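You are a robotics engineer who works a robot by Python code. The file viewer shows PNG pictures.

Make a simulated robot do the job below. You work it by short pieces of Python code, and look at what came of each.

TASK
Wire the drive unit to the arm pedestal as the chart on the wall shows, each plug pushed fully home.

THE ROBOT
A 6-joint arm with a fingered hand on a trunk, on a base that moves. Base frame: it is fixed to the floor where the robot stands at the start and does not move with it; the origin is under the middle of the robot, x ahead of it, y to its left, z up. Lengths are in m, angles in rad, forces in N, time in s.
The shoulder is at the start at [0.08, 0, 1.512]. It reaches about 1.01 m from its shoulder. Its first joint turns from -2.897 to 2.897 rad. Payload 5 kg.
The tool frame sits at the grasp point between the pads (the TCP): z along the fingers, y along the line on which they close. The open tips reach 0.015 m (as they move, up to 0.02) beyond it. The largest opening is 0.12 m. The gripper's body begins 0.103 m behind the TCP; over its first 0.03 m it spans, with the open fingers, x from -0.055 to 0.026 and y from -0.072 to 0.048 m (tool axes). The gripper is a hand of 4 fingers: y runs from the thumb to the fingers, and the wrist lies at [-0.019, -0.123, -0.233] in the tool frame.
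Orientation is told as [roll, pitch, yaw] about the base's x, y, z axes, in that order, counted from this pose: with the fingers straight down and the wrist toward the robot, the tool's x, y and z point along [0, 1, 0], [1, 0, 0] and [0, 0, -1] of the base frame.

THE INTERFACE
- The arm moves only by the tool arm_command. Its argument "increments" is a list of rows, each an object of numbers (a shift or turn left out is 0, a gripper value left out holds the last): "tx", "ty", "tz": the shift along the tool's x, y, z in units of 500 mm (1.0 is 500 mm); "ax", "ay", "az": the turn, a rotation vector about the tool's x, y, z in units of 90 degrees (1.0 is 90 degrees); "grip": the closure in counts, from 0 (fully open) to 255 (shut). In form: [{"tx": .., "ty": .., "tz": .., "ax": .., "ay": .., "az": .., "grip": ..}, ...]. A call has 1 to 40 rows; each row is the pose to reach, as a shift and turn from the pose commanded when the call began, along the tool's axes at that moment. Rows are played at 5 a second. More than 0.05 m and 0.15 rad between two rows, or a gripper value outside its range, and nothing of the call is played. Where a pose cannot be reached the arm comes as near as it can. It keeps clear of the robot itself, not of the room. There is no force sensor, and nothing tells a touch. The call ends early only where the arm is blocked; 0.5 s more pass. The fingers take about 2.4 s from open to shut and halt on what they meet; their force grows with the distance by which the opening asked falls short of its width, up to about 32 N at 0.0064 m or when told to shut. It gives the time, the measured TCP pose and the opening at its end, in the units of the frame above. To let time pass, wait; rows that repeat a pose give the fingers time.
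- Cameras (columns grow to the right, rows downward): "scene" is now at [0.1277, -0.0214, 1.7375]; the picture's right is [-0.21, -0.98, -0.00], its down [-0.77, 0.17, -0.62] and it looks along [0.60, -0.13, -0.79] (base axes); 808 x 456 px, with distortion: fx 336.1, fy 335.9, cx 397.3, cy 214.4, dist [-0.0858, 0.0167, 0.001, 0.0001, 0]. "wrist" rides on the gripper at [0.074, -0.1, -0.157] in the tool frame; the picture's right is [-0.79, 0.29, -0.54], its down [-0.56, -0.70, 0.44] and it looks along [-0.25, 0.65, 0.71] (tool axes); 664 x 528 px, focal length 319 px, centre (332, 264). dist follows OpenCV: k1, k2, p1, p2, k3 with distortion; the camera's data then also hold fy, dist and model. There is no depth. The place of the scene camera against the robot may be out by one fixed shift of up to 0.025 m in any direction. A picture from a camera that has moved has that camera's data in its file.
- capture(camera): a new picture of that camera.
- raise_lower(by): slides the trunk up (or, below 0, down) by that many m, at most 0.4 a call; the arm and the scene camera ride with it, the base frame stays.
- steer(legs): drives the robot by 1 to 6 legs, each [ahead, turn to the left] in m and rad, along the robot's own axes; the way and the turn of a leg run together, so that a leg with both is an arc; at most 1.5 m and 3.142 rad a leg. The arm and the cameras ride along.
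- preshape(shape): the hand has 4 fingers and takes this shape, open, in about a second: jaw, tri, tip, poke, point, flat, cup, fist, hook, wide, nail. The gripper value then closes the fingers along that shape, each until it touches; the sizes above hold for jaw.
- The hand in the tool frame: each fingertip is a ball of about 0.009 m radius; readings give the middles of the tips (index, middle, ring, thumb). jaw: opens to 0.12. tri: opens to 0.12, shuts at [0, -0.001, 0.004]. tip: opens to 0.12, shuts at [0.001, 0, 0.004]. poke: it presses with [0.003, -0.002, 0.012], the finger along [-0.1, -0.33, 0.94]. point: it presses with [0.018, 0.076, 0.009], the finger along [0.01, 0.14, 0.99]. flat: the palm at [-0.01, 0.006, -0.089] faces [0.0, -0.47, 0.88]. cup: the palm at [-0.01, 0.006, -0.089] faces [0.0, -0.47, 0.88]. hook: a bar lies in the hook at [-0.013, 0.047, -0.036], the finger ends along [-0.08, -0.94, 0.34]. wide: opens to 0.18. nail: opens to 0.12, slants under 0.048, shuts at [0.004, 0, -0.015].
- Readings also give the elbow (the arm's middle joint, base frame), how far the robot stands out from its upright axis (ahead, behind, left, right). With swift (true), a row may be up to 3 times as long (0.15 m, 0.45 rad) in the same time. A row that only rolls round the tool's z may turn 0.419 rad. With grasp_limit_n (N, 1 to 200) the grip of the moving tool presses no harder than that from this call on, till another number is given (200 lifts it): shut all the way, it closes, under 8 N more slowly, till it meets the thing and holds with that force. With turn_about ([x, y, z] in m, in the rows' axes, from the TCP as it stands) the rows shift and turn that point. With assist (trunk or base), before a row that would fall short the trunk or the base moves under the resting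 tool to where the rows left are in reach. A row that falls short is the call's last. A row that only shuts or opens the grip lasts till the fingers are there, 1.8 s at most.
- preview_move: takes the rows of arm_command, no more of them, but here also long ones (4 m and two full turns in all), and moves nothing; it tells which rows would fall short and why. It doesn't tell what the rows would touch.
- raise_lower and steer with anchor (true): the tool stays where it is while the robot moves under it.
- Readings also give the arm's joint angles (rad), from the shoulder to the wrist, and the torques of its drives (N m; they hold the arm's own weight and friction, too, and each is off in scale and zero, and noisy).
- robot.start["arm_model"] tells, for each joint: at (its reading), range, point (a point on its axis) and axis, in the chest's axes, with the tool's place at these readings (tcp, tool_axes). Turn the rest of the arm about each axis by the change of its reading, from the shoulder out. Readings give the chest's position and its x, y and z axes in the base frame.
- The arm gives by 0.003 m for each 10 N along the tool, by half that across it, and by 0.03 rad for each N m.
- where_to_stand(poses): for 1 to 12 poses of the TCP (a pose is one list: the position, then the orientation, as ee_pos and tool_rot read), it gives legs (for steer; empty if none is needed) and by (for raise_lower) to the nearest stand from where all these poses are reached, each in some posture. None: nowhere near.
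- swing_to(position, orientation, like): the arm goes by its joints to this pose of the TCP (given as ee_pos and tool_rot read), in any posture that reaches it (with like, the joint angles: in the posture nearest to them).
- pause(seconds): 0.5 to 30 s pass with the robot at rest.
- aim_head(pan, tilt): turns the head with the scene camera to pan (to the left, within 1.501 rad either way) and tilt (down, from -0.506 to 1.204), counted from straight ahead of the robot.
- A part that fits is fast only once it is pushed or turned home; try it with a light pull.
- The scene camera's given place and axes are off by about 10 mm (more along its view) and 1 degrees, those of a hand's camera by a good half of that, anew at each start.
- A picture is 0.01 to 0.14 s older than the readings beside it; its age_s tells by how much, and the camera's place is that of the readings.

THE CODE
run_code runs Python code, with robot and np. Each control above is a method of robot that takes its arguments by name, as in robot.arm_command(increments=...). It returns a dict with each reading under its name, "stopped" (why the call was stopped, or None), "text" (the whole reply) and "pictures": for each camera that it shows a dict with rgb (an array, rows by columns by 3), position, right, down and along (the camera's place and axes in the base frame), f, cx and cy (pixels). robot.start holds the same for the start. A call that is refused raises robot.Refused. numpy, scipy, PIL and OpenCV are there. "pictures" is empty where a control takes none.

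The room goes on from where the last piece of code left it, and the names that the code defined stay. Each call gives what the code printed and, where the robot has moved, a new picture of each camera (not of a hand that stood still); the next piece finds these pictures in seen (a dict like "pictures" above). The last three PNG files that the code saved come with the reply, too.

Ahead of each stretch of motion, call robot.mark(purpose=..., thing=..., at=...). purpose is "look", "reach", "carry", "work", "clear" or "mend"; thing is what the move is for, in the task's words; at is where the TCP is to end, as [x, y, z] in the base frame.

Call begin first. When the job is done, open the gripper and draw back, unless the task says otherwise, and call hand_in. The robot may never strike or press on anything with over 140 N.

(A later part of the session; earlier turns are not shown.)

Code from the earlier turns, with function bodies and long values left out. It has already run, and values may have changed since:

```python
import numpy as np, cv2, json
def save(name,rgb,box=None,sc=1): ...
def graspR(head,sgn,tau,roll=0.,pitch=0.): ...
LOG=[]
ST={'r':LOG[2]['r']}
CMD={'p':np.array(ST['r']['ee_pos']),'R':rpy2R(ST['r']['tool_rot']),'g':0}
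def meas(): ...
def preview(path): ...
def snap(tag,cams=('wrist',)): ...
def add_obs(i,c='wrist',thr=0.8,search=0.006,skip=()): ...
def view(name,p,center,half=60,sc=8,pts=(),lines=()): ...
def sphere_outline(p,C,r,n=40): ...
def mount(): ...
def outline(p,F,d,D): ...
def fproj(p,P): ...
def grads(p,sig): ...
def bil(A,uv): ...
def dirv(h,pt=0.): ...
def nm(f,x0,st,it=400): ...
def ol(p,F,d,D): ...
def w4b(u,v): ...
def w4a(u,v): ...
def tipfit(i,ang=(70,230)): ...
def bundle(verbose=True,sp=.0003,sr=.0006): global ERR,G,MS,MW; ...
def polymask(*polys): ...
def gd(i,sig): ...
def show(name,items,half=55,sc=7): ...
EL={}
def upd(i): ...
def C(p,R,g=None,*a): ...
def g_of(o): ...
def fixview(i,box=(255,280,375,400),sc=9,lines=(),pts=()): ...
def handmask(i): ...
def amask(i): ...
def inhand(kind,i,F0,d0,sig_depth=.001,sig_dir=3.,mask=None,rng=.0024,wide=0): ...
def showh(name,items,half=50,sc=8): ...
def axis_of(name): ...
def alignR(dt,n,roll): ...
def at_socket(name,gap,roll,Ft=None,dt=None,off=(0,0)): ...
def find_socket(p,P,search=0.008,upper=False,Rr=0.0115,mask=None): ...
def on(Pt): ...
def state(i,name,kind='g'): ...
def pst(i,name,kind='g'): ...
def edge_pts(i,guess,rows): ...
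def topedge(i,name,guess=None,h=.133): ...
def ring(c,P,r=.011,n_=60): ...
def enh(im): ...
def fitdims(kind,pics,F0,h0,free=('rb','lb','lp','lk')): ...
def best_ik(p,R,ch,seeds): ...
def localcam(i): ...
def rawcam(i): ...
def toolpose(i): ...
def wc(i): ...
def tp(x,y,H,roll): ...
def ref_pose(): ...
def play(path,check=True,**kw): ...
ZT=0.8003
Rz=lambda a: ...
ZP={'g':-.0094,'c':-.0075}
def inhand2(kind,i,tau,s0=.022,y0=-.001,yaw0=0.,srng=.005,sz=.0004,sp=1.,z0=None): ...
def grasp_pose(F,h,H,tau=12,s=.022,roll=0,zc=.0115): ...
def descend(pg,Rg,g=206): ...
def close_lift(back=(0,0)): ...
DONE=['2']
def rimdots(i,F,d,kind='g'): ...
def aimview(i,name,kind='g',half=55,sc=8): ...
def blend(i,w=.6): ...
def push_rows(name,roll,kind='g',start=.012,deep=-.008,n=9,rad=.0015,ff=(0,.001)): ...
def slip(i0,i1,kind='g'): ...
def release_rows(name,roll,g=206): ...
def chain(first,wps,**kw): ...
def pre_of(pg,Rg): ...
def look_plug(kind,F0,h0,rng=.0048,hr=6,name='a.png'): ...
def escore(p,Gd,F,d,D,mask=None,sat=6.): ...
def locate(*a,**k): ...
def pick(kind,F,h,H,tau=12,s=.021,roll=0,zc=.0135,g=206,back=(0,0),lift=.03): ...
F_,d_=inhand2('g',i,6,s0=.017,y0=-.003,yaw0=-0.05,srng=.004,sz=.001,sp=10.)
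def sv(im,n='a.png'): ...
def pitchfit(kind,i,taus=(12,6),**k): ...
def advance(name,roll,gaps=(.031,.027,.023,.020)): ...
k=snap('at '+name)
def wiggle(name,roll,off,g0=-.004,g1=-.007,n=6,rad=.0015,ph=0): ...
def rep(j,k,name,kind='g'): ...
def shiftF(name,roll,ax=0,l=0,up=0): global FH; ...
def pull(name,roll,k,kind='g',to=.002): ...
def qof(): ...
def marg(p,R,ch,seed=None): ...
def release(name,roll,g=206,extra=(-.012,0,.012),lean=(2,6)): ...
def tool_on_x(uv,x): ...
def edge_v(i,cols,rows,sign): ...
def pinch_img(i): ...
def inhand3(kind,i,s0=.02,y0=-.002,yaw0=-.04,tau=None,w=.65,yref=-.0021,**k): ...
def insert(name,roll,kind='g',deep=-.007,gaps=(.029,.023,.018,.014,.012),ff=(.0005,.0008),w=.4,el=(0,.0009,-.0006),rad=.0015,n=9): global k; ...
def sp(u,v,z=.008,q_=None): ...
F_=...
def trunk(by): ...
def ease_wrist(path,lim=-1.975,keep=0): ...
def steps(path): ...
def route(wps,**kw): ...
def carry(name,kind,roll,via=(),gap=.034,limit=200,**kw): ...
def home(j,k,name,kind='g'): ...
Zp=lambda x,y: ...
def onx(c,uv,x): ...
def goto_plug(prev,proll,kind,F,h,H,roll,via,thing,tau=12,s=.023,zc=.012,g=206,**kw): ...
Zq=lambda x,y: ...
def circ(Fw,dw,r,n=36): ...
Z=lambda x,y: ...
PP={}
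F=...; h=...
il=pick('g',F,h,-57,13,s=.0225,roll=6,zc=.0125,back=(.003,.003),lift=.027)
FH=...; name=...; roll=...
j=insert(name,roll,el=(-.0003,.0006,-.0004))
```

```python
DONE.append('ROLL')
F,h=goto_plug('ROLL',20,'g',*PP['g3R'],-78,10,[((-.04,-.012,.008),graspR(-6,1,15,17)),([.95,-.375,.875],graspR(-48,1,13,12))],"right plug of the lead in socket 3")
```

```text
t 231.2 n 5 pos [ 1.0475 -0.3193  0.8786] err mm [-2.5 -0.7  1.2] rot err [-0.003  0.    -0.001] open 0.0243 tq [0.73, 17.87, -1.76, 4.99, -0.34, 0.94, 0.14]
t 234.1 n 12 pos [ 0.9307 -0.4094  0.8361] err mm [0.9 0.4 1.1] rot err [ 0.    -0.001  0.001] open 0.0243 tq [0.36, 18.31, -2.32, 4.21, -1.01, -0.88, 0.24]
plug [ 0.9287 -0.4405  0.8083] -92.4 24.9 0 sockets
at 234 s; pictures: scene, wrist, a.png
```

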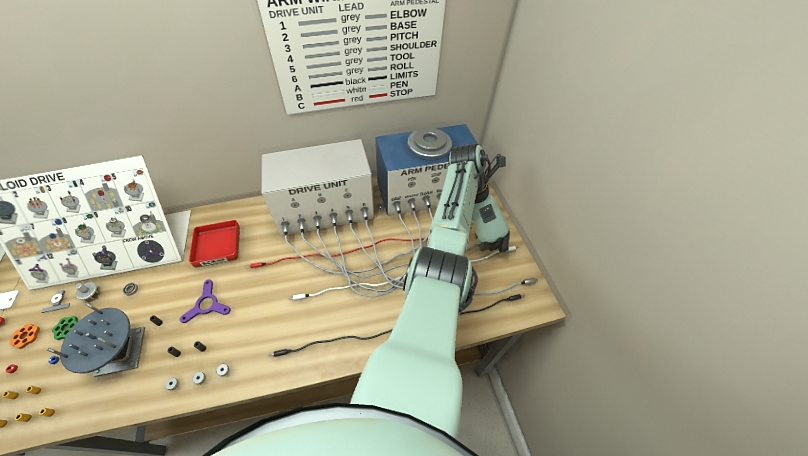

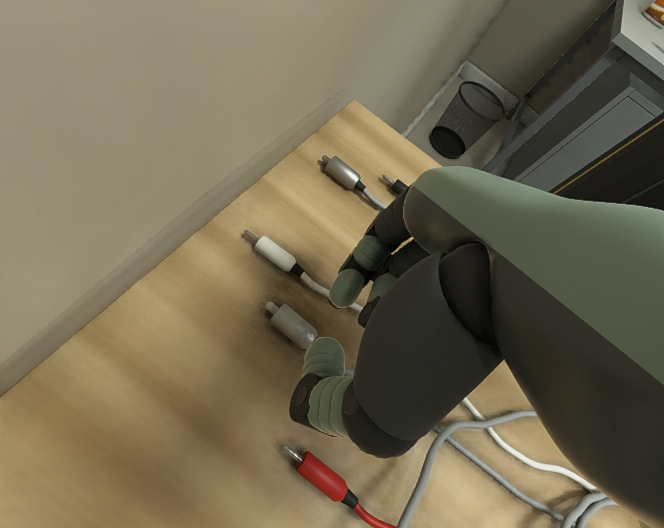

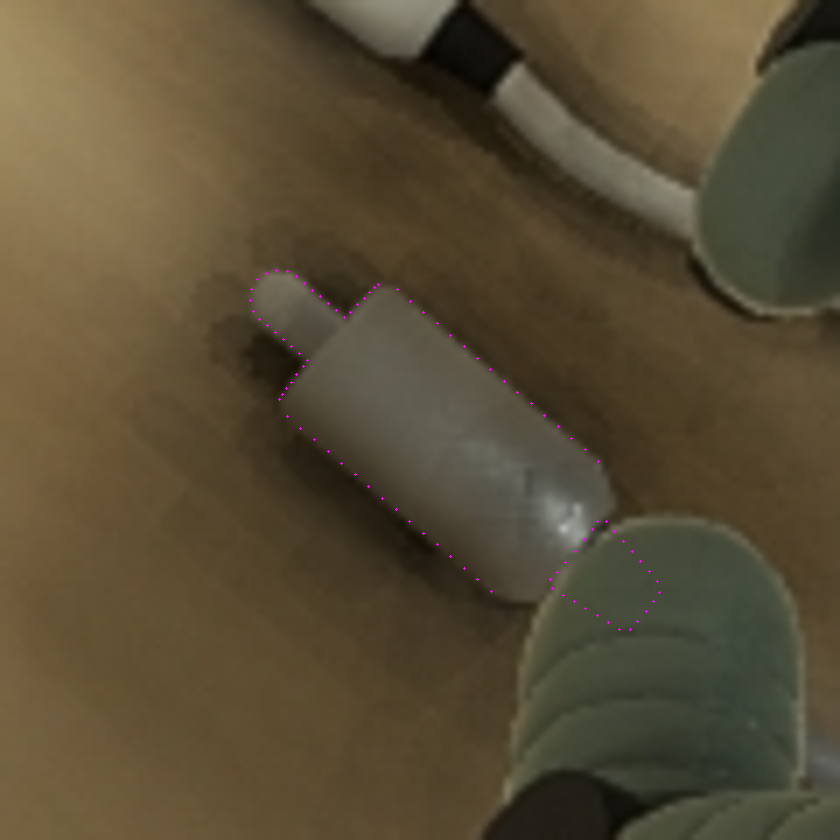

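```python
il=pick('g',F,h,-78,12,s=.0225,roll=9,zc=.0128,back=(.002,.006))
FH,dH=inhand2('g',il,11)
if ST['r']['opening']>.004 and .017<np.linalg.norm(FH-[.004,-.002,-.0094])<.026:
    name,roll='PITCH',20
    EL['p']=np.array([0,.0005,-.0005])
    pe,Re=at_socket(name,.034,roll);print(pe)
    i=carry(name,'g',roll,via=[([.94,-.398,.846],graspR(-58,1,12,11)),([.982,-.372,.853],graspR(-18,1,12,17))])
    FH,dH=inhand3('g',i,s0=.0212,y0=-.0025,yaw0=0);pst(i,name);sv(aimview(i,name))
```

```text
t 236.0 n 6 pos [ 0.9316 -0.4185  0.7981] err mm [ 0.1 -0.   2.2] rot err [-0.001  0.004  0.002] open 0.0241 tq [0.91, 17.54, -1.37, 3.44, -0.31, -0.5, 0.19]
down off [-0.5 -0.2  1.6]
t 238.2 n 5 pos [ 0.9323 -0.411   0.8266] err mm [-1.2  1.5  0.7] rot err [ 0.002 -0.     0.003] open 0.0091 tq [0.15, 18.93, -1.84, 4.73, -1.15, -0.9, 0.28]
in hand: s 19.6 y -2.1 yaw 2.5 dz -0.0 dpitch -0.0 score 28.6
[ 1.0345 -0.3597  0.8451]
t 241.4 n 14 pos [ 1.0344 -0.3588  0.8467] err mm [-0.1  1.4  1.1] rot err [-0.002  0.002 -0.002] open 0.005 tq [0.56, 17.98, -2.01, 5.6, -0.59, 1.0, 0.33]
{'PITCH': 0.86, 'TOOL': 0.86, 'STOP': 0.91, 'LIMITS': 0.91}
local [-0.1074  0.2707  0.0386 -0.2258 -0.1042 -0.1932] [0.0047, 0.0129, -0.0133] [0.003, -0.0148, -0.0164]
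in hand: s 19.3 y -2.1 yaw 0.1 dz 0.0 dpitch -0.0 score 30.9
in hand: s 19.2 y -2.1 yaw -3.0 dz 0.0 dpitch 0.2 score 30.6
rim [np.float64(-0.3), np.float64(0.9)] -> tau 12.5
in hand: s 19.3 y -2.1 yaw 0.4 dz 0.0 dpitch -0.0 score 30.9
pinch y -1.6 plug y -2.1 opening 5.0 -> shift [-0.1  0.3  0.4]
{'gap': 35.5, 'left': 1.6, 'up': -0.9, 'yaw': 2.3, 'pitch': -1.2} chest [0.34, -0.0002, 1.3606]
at 241 s; pictures: scene, wrist, a.png
```

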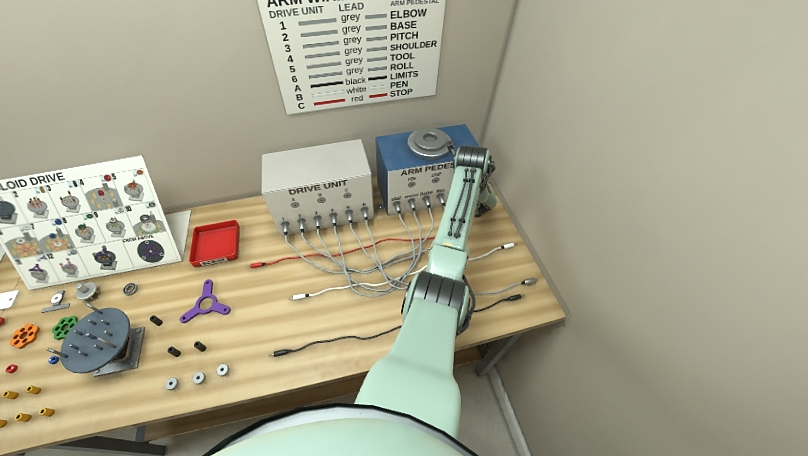

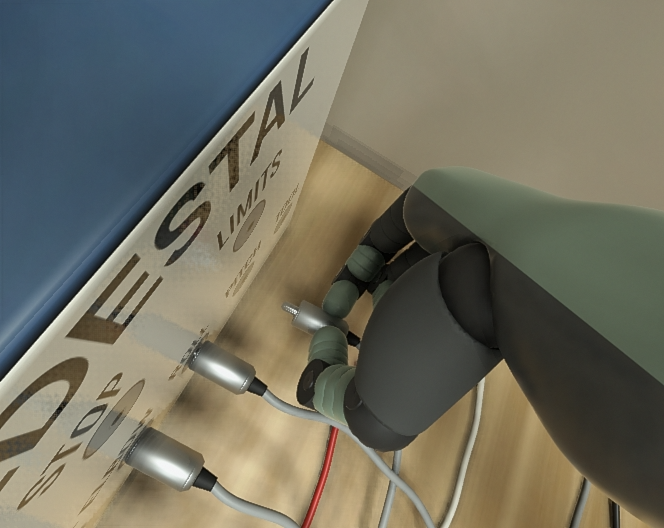

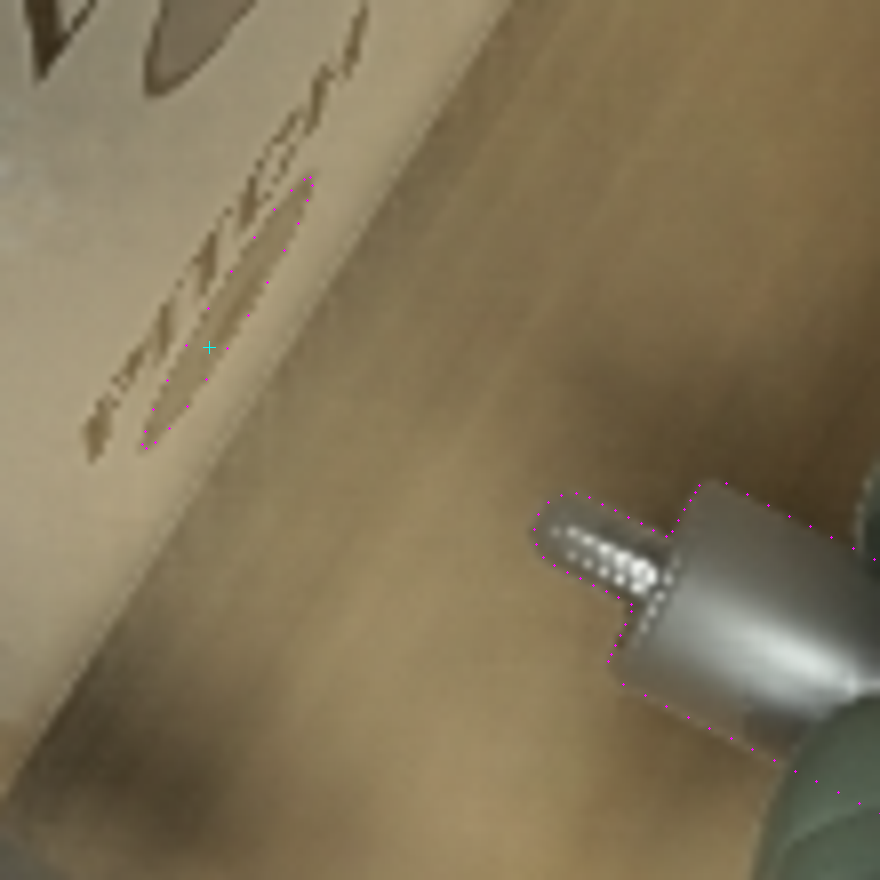

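```python
j=insert(name,roll,el=(-.0005,.0007,-.0005),ff=(.0015,.0008),deep=-.0075)
if home(j,k,name): j2=pull(name,roll,k,to=.003)
q=snap('scene',('scene',));save('a.png',LOG[q]['scene']['rgb'],(380,220,570,380),6)
```

```text
t 242.6 n 5 pos [ 1.0577 -0.3597  0.8446] err mm [-0.1  0.1 -1.5] rot err [-0.002  0.001  0.003] open 0.005 tq [0.24, 18.63, -1.57, 5.11, -0.58, 0.93, 0.21]
{'gap': 11.0, 'left': -0.3, 'up': -1.3, 'yaw': 0.2, 'pitch': 0.2} chest [0.3404, 0.0015, 1.3607]
t 245.1 n 12 pos [ 1.0709 -0.3591  0.8457] err mm [-5.9 -1.3 -1.8] rot err [-0.001  0.006 -0.006] open 0.0045 tq [-2.63, 23.22, -1.86, 6.94, 1.43, 4.34, 0.52]
{'gap': -2.0, 'left': -1.5, 'up': -0.0, 'yaw': -0.1, 'pitch': -0.1} tips moved [[0.0, 0.0, 0.0], [-3.8, 0.6, 0.1]] dJ6 3.41
unloaded hand gap -0.8 force 14
t 245.9 n 3 pos [ 1.0702 -0.3584  0.8465] err mm [ 3.8  1.1 -0.2] rot err [-0.     0.    -0.001] open 0.0048 tq [1.08, 17.38, -1.92, 4.4, -0.82, -1.29, -0.09]
{'gap': 0.0, 'left': 0.6, 'up': 1.2, 'yaw': 0.1, 'pitch': 0.1} tips moved [[0.0, 0.0, 0.0], [-0.1, 0.4, 0.0]] dJ6 -2.22
at 246 s; pictures: scene, wrist, a.png
```

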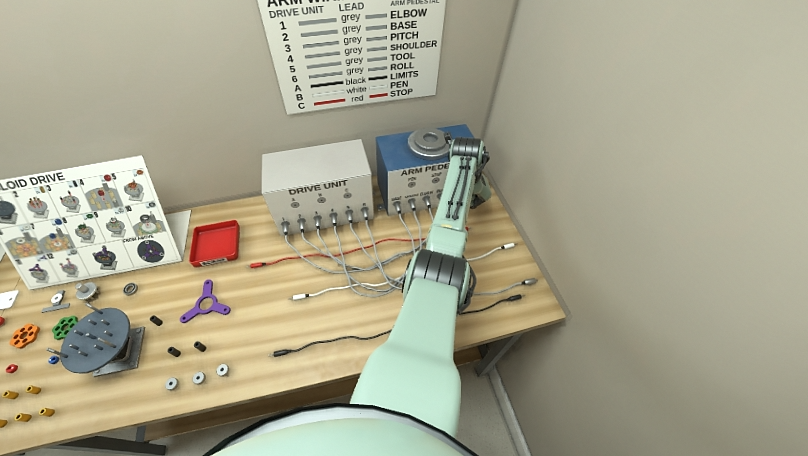

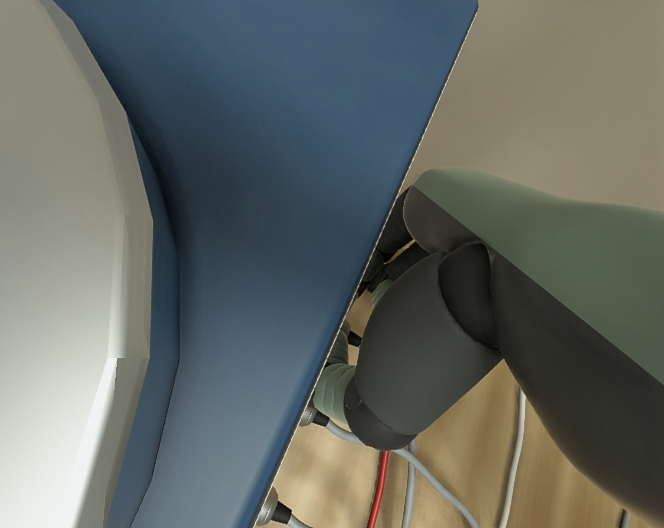

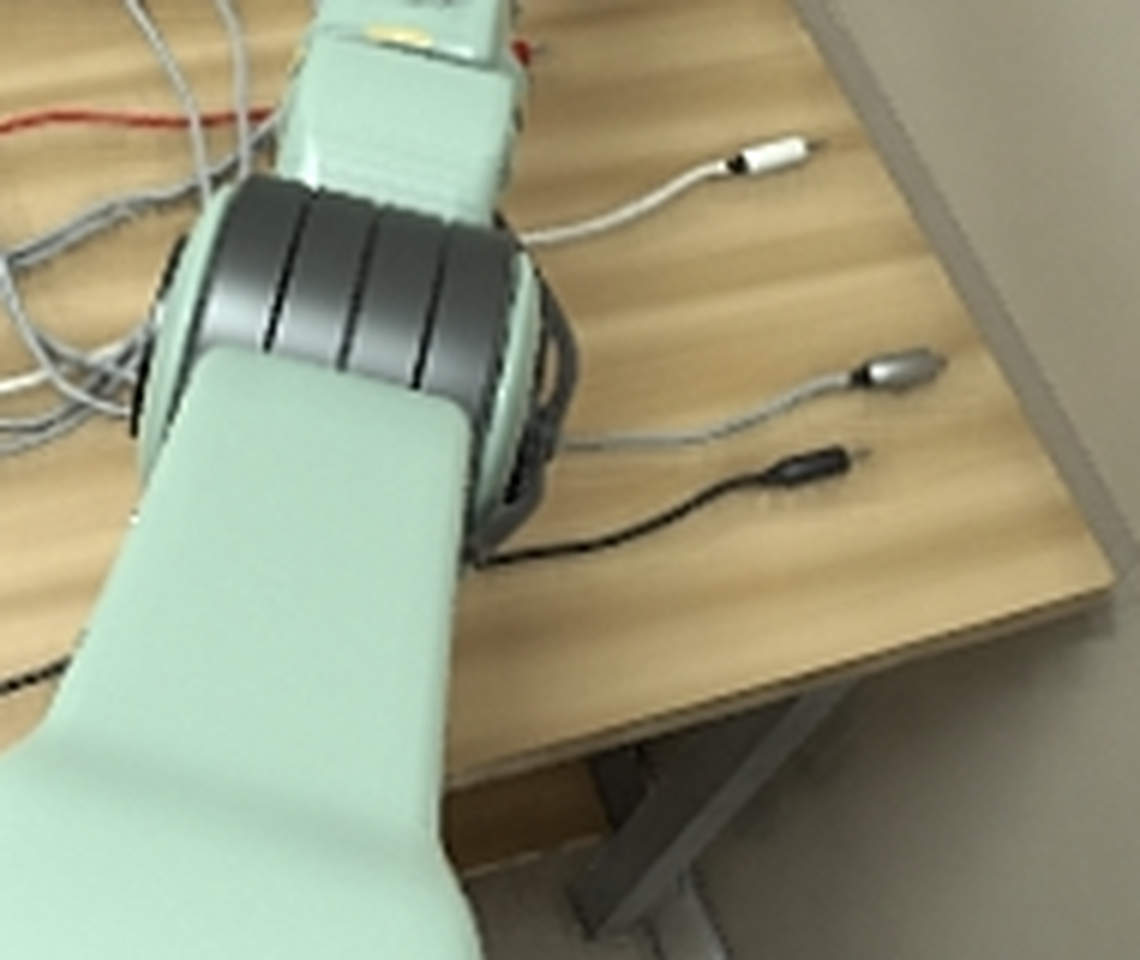

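```python
DONE.append('PITCH')
print([sp(*Z(*a),z=0,q_=q).round(3) for a in ((1115,582),(960,300),(795,10))])
F,h=goto_plug('PITCH',20,'g',*PP['g5R'],-78,4,[((-.05,-.008,.008),graspR(-6,1,15,17)),([.87,-.415,.878],graspR(-48,1,13,9))],"right plug of the lead in socket 5",tau=10)
```

```text
[array([ 0.675, -0.525,  0.8  ]), array([ 0.814, -0.523,  0.8  ]), array([ 0.987, -0.52 ,  0.8  ])]
t 248.2 n 5 pos [ 1.0535 -0.3615  0.8781] err mm [0.6 1.3 0.3] rot err [ 0.001 -0.    -0.002] open 0.0237 tq [0.57, 17.91, -1.58, 5.14, -0.32, 1.29, 0.18]
t 251.0 n 12 pos [ 0.782  -0.4581  0.8336] err mm [-1.9  2.3 -1.6] rot err [ 0.002 -0.002  0.003] open 0.0237 tq [0.34, 15.52, -2.13, 4.05, -1.4, -0.66, 0.19]
plug [ 0.7842 -0.4901  0.8083] -91.0 24.1 0 sockets
at 251 s; pictures: scene, wrist, a.png
```

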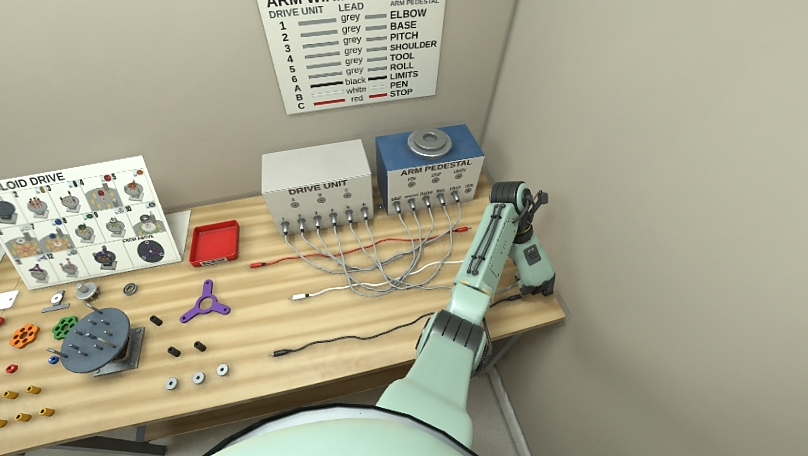

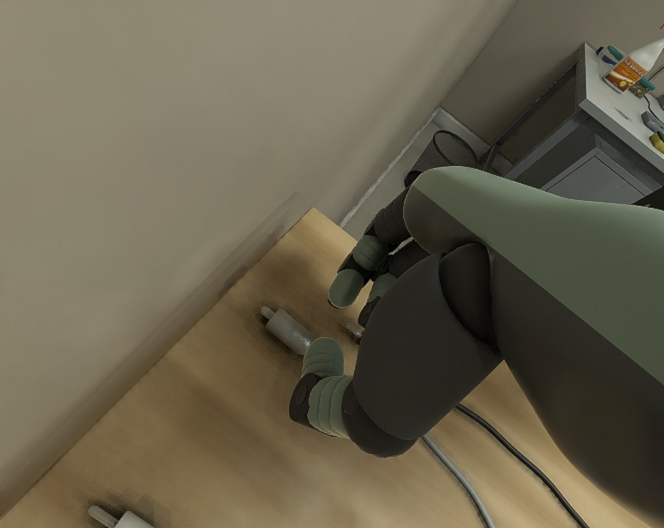

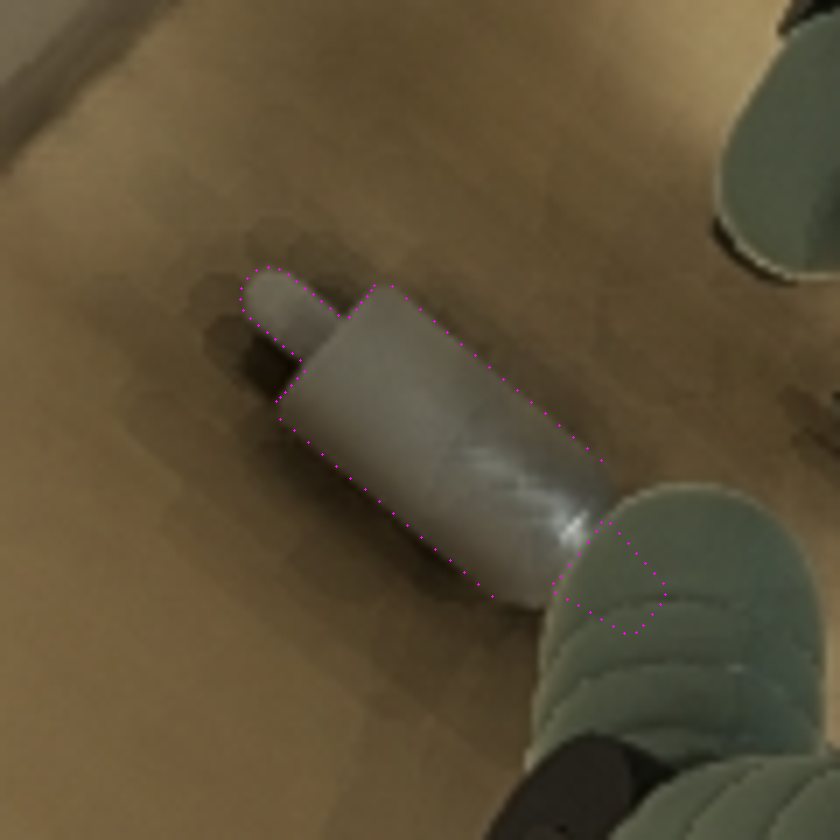

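```python
EL['p']=np.array([-.001,.0015,.0006])
il=pick('g',F,h,-79,10,s=.0225,roll=4,zc=.0123,back=(.002,.010))
FH,dH=inhand2('g',il,10)
if ST['r']['opening']>.004 and .017<np.linalg.norm(FH-[.004,-.002,-.0094])<.026:
    name,roll='TOOL',14
    EL['p']=np.array([0,.0005,-.0005])
    pe,Re=at_socket(name,.034,roll);print(pe,marg(*at_socket(name,-.008,roll),np.array(ST['r']['chest position'])))
    i=carry(name,'g',roll,via=[([.805,-.43,.852],graspR(-62,1,11,6)),([.91,-.405,.868],graspR(-20,1,12,11)),(pe+[-.035,0,.008],graspR(-2,1,11,14))])
    FH,dH=inhand3('g',i,s0=.0212,y0=-.0025,yaw0=0);pst(i,name);sv(aimview(i,name))
    print(marg(*at_socket(name,-.008,roll),np.array(ST['r']['chest position'])))
```

```text
t 252.5 n 6 pos [ 0.7851 -0.4693  0.7949] err mm [-1.  -1.  -0.7] rot err [0.001 0.004 0.004] open 0.0237 tq [0.23, 16.4, -1.65, 4.18, -1.18, -0.69, 0.26]
down off [-0.3 -2.5 -0.7]
t 254.6 n 5 pos [ 0.7868 -0.4572  0.8248] err mm [-1.3  1.1 -0.8] rot err [0.001 0.004 0.006] open 0.0115 tq [0.57, 15.88, -2.6, 4.77, -1.2, -0.63, 0.3]
in hand: s 18.1 y 0.1 yaw 5.4 dz -0.0 dpitch -0.1 score 25.1
[ 1.0366 -0.4038  0.8455] (array([ 0.5282,  0.8818,  0.    ,  0.6838, -0.2564, -1.1871,  1.0621]), np.float64(3.2506725249683294e-12))
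t 258.0 n 15 pos [ 1.0361 -0.4043  0.8452] err mm [-0.5 -0.  -0.8] rot err [-0.005  0.002  0.002] open 0.0058 tq [0.22, 18.59, -2.14, 5.51, -0.69, 1.04, 0.3]
{'TOOL': 0.86, 'LIMITS': 0.86}
local [-1.0824  0.3865 -0.1522 -0.7326  0.0011 -0.0219] [0.0044, 0.0114, -0.0138] [0.003, -0.0152, -0.0173]
in hand: s 18.9 y -1.0 yaw -0.6 dz 0.0 dpitch -0.2 score 29.1
in hand: s 18.6 y -1.0 yaw -4.4 dz -0.0 dpitch -0.0 score 30.0
rim [np.float64(-1.6), np.float64(-0.0)] -> tau 7.5
in hand: s 18.6 y -1.0 yaw -3.6 dz -0.0 dpitch -0.1 score 29.9
pinch y -0.6 plug y -1.0 opening 5.8 -> shift [-0.1  0.2  0.4]
{'gap': 34.9, 'left': 4.5, 'up': 1.4, 'yaw': 8.0, 'pitch': 4.4} chest [0.3409, 0.0001, 1.3615]
(array([ 0.5052,  1.061 ,  0.    ,  0.3325, -0.3413, -1.15  ,  1.264 ]), np.float64(6.413496487100341e-10))
at 258 s; pictures: scene, wrist, a.png
```

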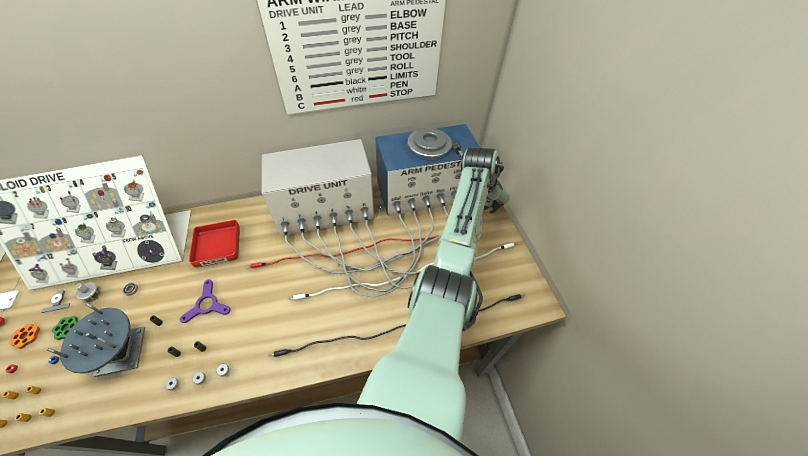

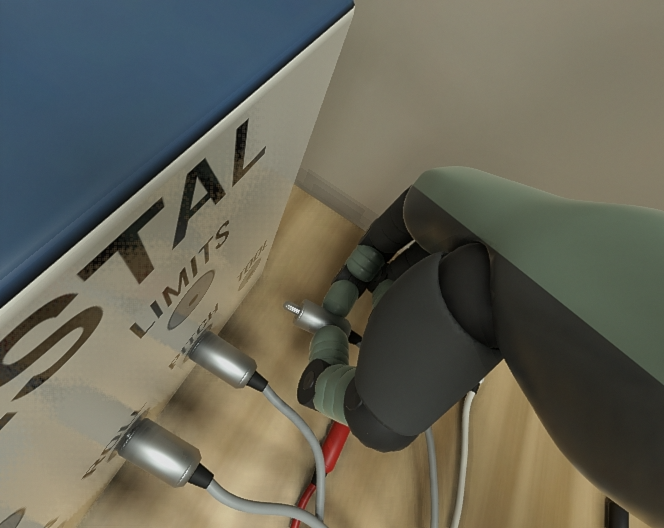

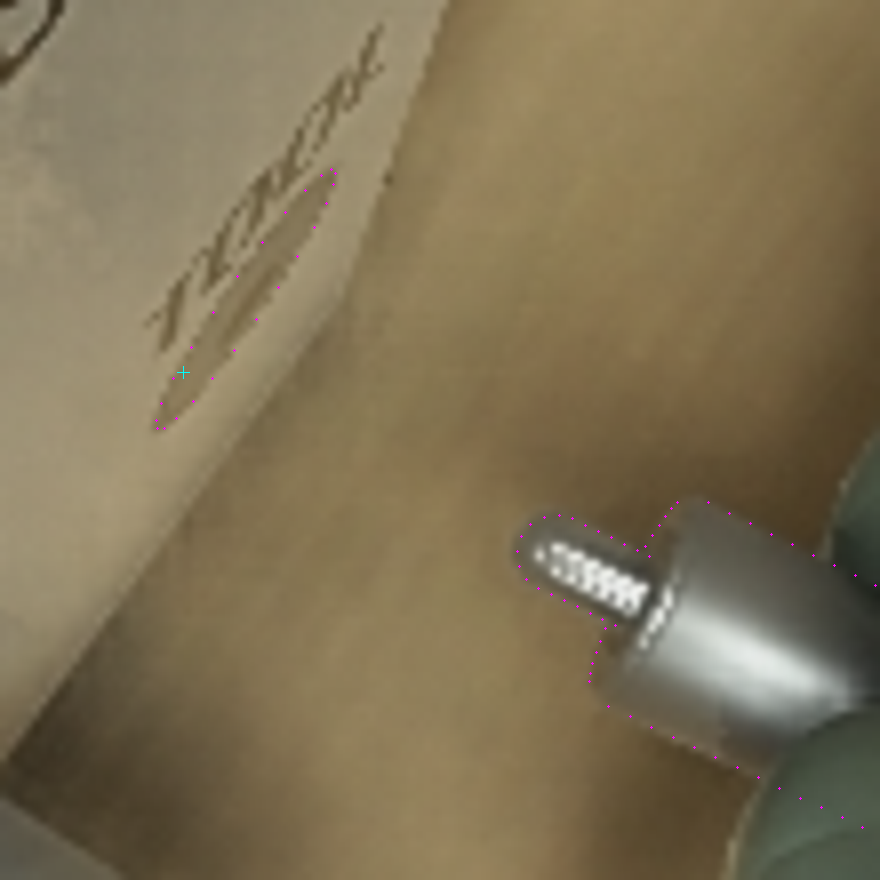

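```python
ch=np.array(ST['r']['chest position'])
for rl in (14,11,9): print(rl,marg(*at_socket(name,-.008,rl),ch)[0].round(2))
roll=10
j=insert(name,roll,el=(-.0007,.0005,-.0007),ff=(.0015,.0008),deep=-.0075)
if home(j,k,name): j2=pull(name,roll,k,to=.003)
```

```text
14 [ 0.51  1.06  0.    0.33 -0.34 -1.15  1.26]
11 [ 0.49  0.99  0.    0.46 -0.39 -1.19  1.27]
9 [ 0.48  0.97  0.    0.51 -0.42 -1.2   1.28]
t 259.4 n 5 pos [ 1.058  -0.4048  0.8457] err mm [-0.5 -0.1 -1. ] rot err [-0.001 -0.002  0.006] open 0.0058 tq [0.64, 19.62, -2.02, 5.72, -0.89, 0.73, 0.3]
{'gap': 12.0, 'left': -0.4, 'up': -0.3, 'yaw': 0.3, 'pitch': 0.1} chest [0.3409, -0.0, 1.3615]
t 262.1 n 12 pos [ 1.0719 -0.4046  0.8453] err mm [-6.1 -2.  -2.3] rot err [ 0.002  0.001 -0.007] open 0.0054 tq [-5.61, 25.99, -2.2, 7.02, 1.59, 4.68, 0.52]
{'gap': -1.0, 'left': -0.7, 'up': -0.9, 'yaw': -0.4, 'pitch': -0.0} tips moved [[-0.3, 1.9, 0.0], [-1.7, 1.1, -0.2]] dJ6 3.95
unloaded hand gap 0.4 force 16
t 263.0 n 3 pos [ 1.0697 -0.4032  0.8455] err mm [ 2.2  1.1 -1.3] rot err [-0.    -0.002 -0.003] open 0.0054 tq [0.24, 19.05, -1.49, 5.0, -0.6, -1.06, -0.06]
{'gap': 0.9, 'left': 0.5, 'up': -0.6, 'yaw': -0.1, 'pitch': 0.3} tips moved [[-0.1, -0.2, -1.1], [1.0, 1.0, 0.6]] dJ6 -1.79
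at 263 s; pictures: scene, wrist
```

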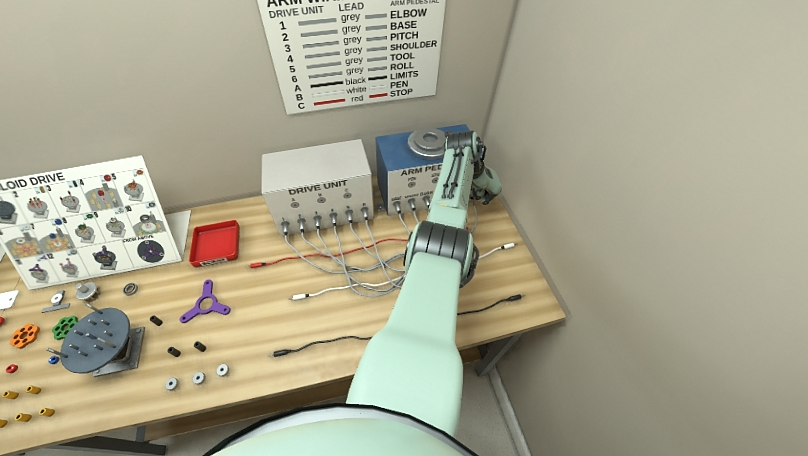

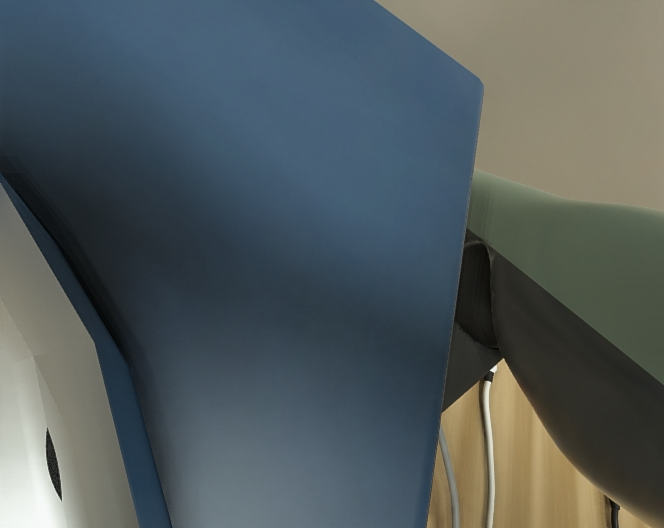

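```python
DONE.append('TOOL');ZP['c']=-.009
EL['p']=np.array([0,.0006,-.0006])
play(release('TOOL',10))
F=np.array([.874,.138,ZT+.0057]);h=np.radians(90);H=89
pg,Rg=grasp_pose(F,h,H,12,.022,0,.0112)
robot.mark(purpose="reach",thing="left plug of the white lead",at=[float(v) for v in pg])
trunk(.06)
qT=snap('after TOOL',('wrist','scene'))
p0=CMD['p']
wps=[C(p0+[-.055,.035,-.005],graspR(6,1,15,9),208),C([.92,-.10,.915],graspR(50,1,13,5),212),C(pre_of(pg,Rg),Rg,212)]
play(route(wps,v=.046))
F,h=look_plug('c',F,h)
save('b.png',LOG[qT]['wrist']['rgb'],None,1.5)
q=snap('scene',('scene',));save('c.png',LOG[q]['scene']['rgb'],(230,170,570,380),4)
```

```text
t 265.3 n 5 pos [ 1.0534 -0.4061  0.878 ] err mm [-1.   0.3 -0.3] rot err [-0.005 -0.    -0.006] open 0.0243 tq [0.95, 18.93, -2.13, 5.42, -0.72, 1.05, 0.26]
trunk [0.3398, -0.0004, 1.4205] [1.0553, -0.4061, 0.9371] None ref diff [-0.4  0.  -0.1] [ 0.0006  0.0003 -0.    ]
t 270.0 n 15 pos [0.8762 0.1062 0.8322] err mm [ 1.8 -1.3 -1.9] rot err [ 0.001 -0.002 -0.003] open 0.0211 tq [1.45, 5.92, -1.95, 5.43, 0.23, 1.95, 0.23]
plug [0.8771 0.1374 0.806 ] 89.1 44.5 3 sockets
at 270 s; pictures: scene, wrist, a.png, b.png, c.png
```

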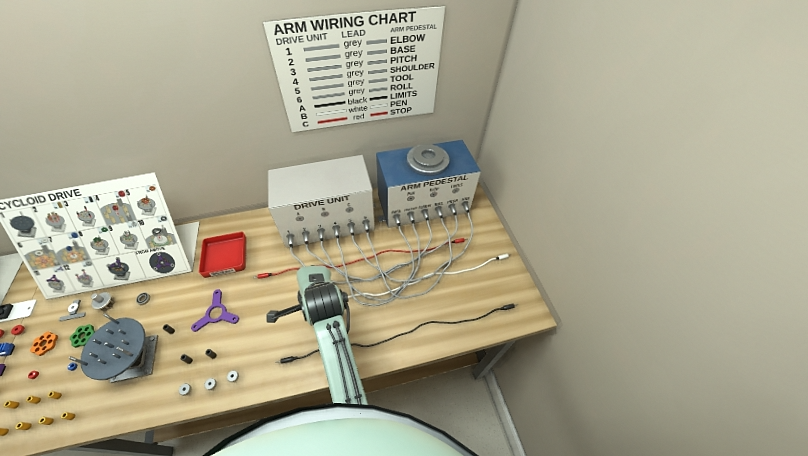

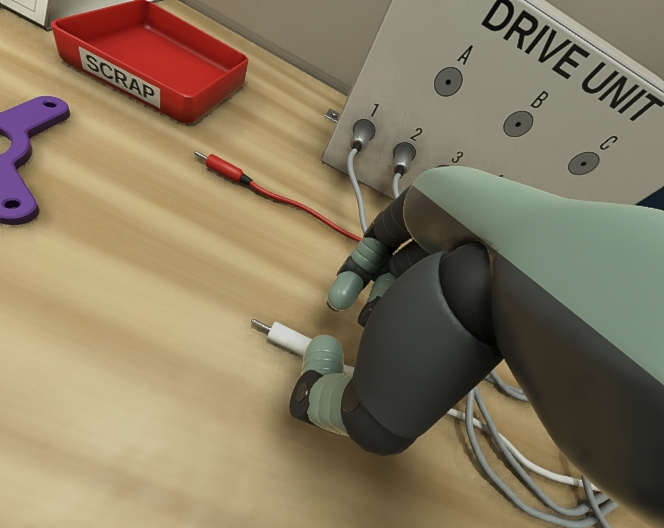

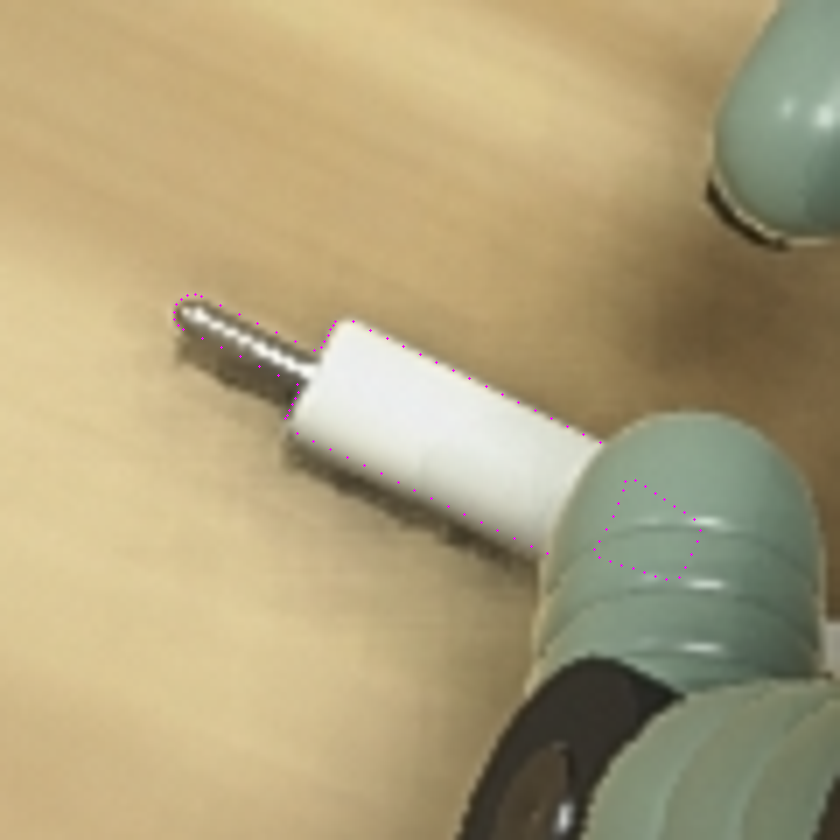

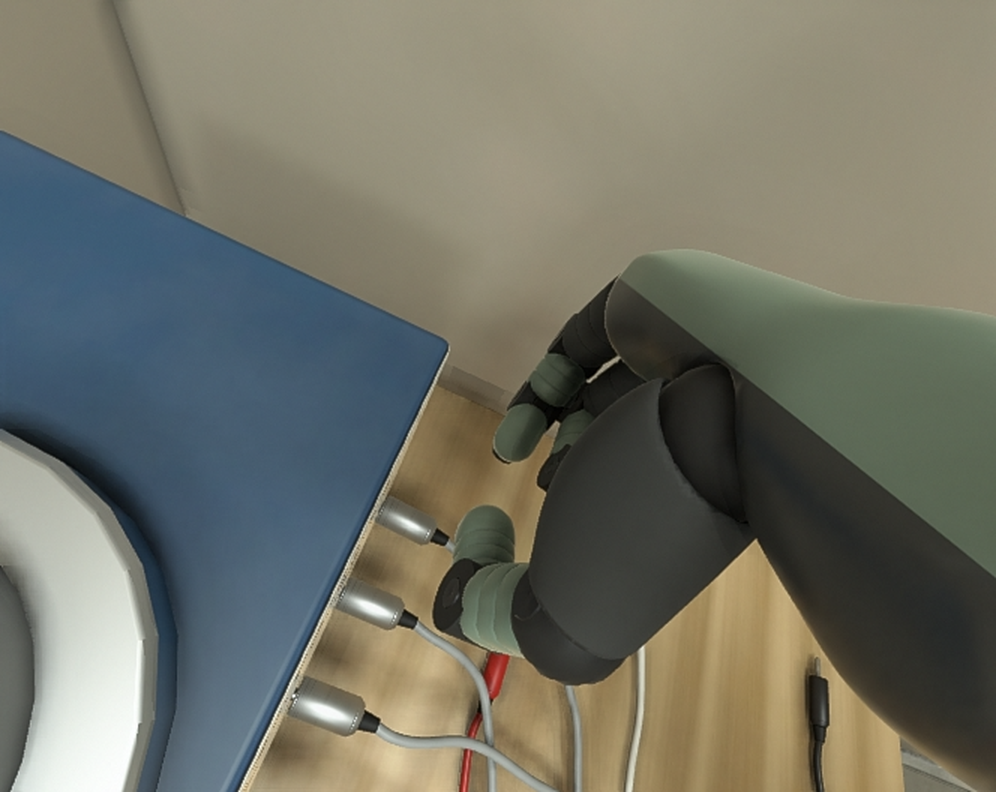

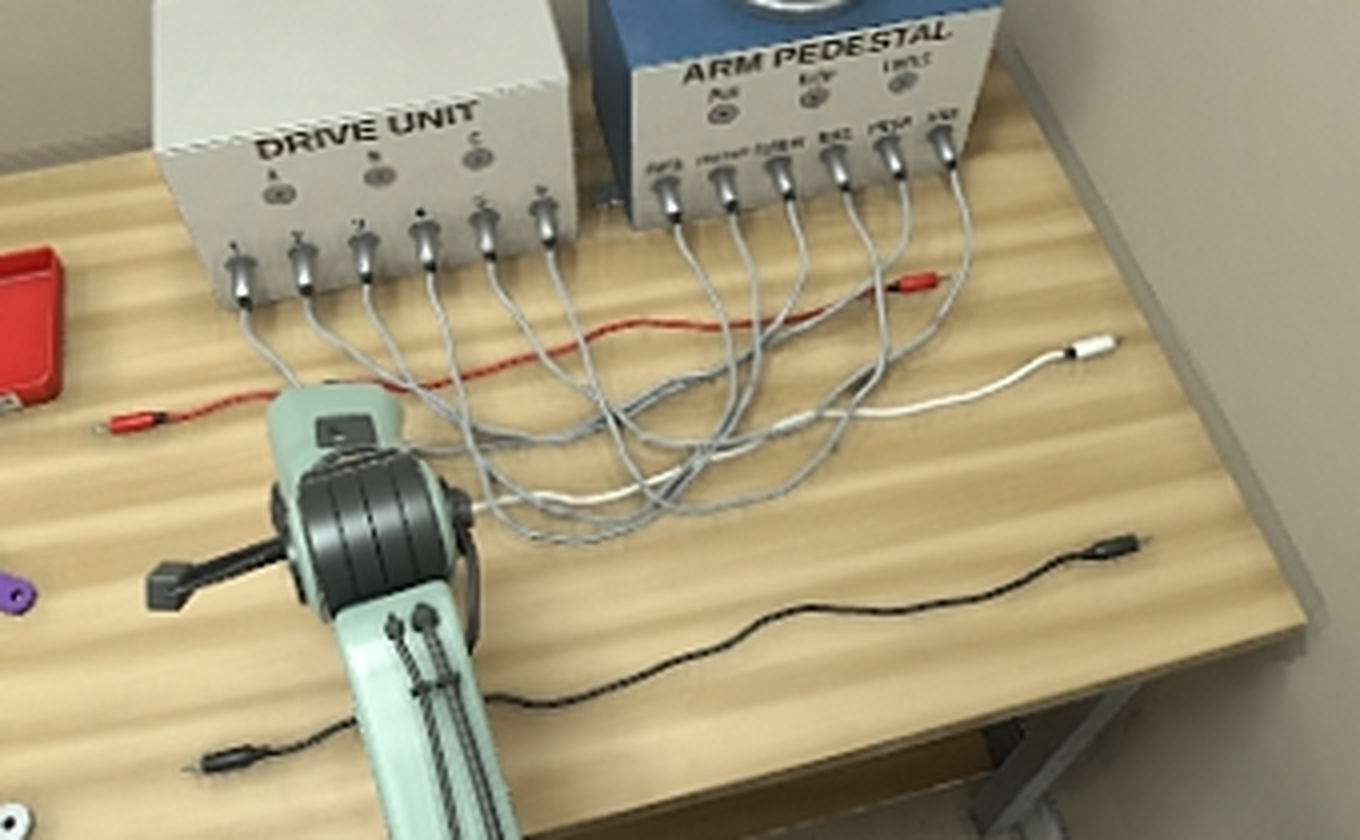

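```python
EL['p']=np.array([.0015,-.0003,-.0003])
il=pick('c',F,h,89,12,s=.022,roll=0,zc=.0112,g=212,back=(-.008,.002))
FH,dH=inhand2('c',il,12,s0=.021,y0=-.002);print(rimdots(il,FH,dH,'c'),pinch_img(il),ST['r']['fingertips'][0],ST['r']['fingertips'][3])
p,R=toolpose(il);show('a.png',[(il,'c',p+R@FH,R@dH)],50,8)
```

```text
Traceback (most recent call last):
  File "code68", line 3, in pick
    pg,Rg=grasp_pose(F,h,H,tau,s,roll,zc);rows=descend(pg,Rg,g);p0,R0_,_=rows[-1]
                                               ~~~~~~~^^^^^^^^^
  File "code60", line 15, in descend
    p,_=toolpose(len(LOG)-1);h0=p[2]-pg[2];off=p-pg;Rs=Slerp([0,1],Ro.from_matrix([EL['R']@CMD['R'],Rg]));rows=[]
        ~~~~~~~~^^^^^^^^^^^^
  File "code55", line 9, in toolpose
    w=rawcam(i);R=camR(w)@MR.T;return w['position']-R@MT,R
  File "code55", line 4, in rawcam
    w=LOG[i]['wrist']
      ~~~~~~^^^^^^^^^
KeyError: 'wrist'
at 270 s; pictures: none, as the robot has not moved
```

```python
snap('pre grasp w')
il=pick('c',F,h,89,12,s=.022,roll=0,zc=.0112,g=212,back=(-.008,.002))
FH,dH=inhand2('c',il,12,s0=.021,y0=-.002);print(rimdots(il,FH,dH,'c'),pinch_img(il),ST['r']['fingertips'][0],ST['r']['fingertips'][3])
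p,R=toolpose(il);show('a.png',[(il,'c',p+R@FH,R@dH)],50,8)
```

```text
t 271.5 n 6 pos [0.8786 0.1161 0.7957] err mm [2.8 0.5 0.3] rot err [ 0.003 -0.004  0.002] open 0.0211 tq [0.69, 5.71, -1.51, 5.78, 0.12, 1.92, 0.27]
down off [0.3 0.5 0.8]
t 273.8 n 5 pos [0.8668 0.1196 0.8281] err mm [-1.   2.   2.7] rot err [0.003 0.002 0.   ] open 0.0029 tq [0.35, 5.6, -1.75, 5.49, 0.22, 1.82, 0.3]
in hand: s 18.6 y -3.0 yaw -2.7 dz 0.0 dpitch 0.1 score 38.5
(np.float64(-0.3), -0.096) (325.2254638671875, 282.3831787109375) [0.0049, 0.0091, -0.0139] [0.0027, -0.0142, -0.0165]
at 274 s; pictures: scene, wrist, a.png
```

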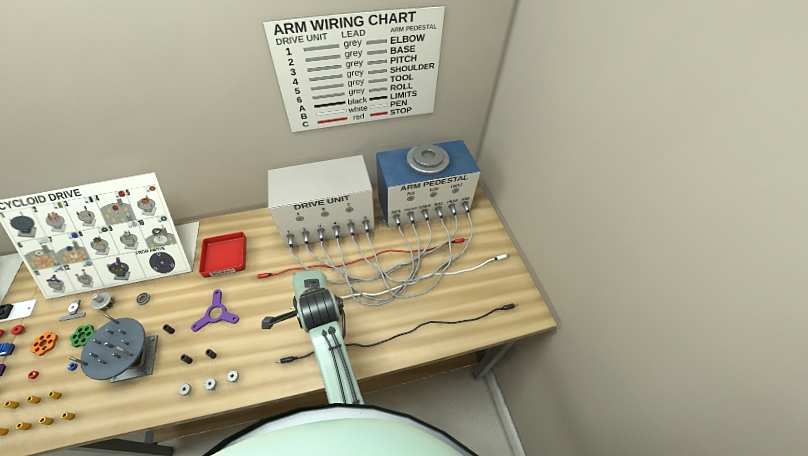

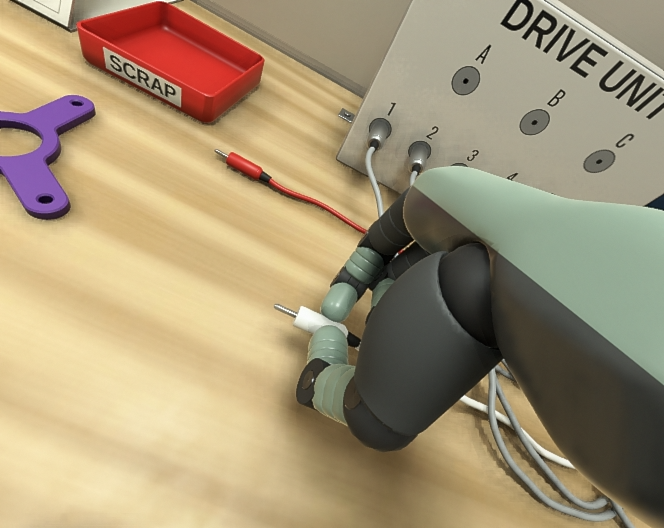

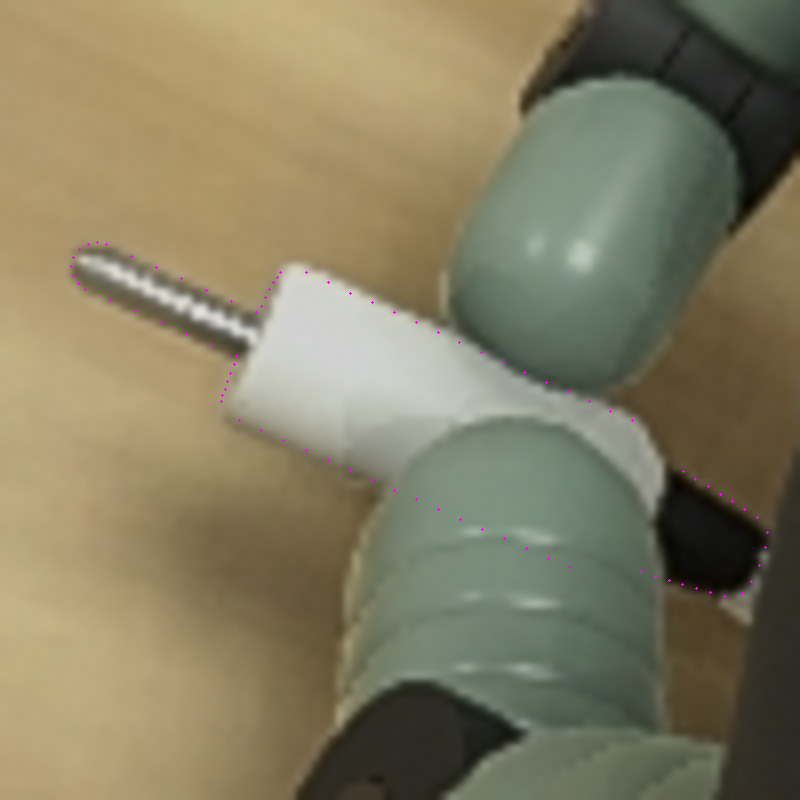

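```python
EL['p']=np.array([0,.0005,-.0005])
wps=[C([.78,.135,.85],graspR(98,1,12,0),255),C([.69,.118,.895],graspR(106,1,10,0),255),C([.645,.085,.97],graspR(108,1,8,0),255)]
path=route(wps,v=.035);preview(path)
robot.mark(purpose="carry",thing="white lead, out from under the grey loops",at=[.645,.085,.97])
play(path,grasp_limit_n=200)
q=snap('white out',('wrist','scene'));save('c.png',LOG[q]['scene']['rgb'],(230,170,570,430),4)
F_,d_=inhand2('c',q,12,s0=.019,y0=-.003);p,R=toolpose(q);show('a.png',[(q,'c',p+R@F_,R@d_)],50,8)
```

```text
9 rows; would fall short: row 3, 4, 5, 6, 7, 8, 9 (row 3: the arm would meet the robot's body; short by 0.006 m and 0.017 rad; no clear posture reaches the last pose from here; it does with the base -0.1 m ahead and 0.0 to the left; it does with the tool turned by [0.157, -0.489, -0.07] rad about the base axes; with assist the robot looks for a place from which the rows are in reach)
fingertips at the last pose, as now bent (base frame): [[0.652, 0.09, 0.985], [0.648, 0.064, 1.036], [0.652, 0.042, 1.042], [0.63, 0.081, 0.988]]
Traceback (most recent call last):
  File "code133", line 5, in <module>
    play(path,grasp_limit_n=200)
    ~~~~^^^^^^^^^^^^^^^^^^^^^^^^
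  File "code58", line 7, in play
    if 'every row is in reach' not in t: raise RuntimeError(t)
                                         ^^^^^^^^^^^^^^^^^^^^^
RuntimeError: would fall short: row 3, 4, 5, 6, 7, 8, 9 (row 3: the arm would meet the robot's body; short by 0.006 m and 0.017 rad; no clear posture reaches the last pose from here; it does with the base -0.1 m ahead and 0.0 to the left; it does with the tool turned by [0.157, -0.489, -0.07] rad about the base axes; with assist the robot looks for a place from which the rows are in reach)
fingertips at the last pose, as now bent (base frame): [[0.652, 0.09, 0.985], [0.648, 0.064, 1.036], [0.652, 0.042, 1.042], [0.63, 0.081, 0.988]]
at 274 s; pictures: scene, wrist
```

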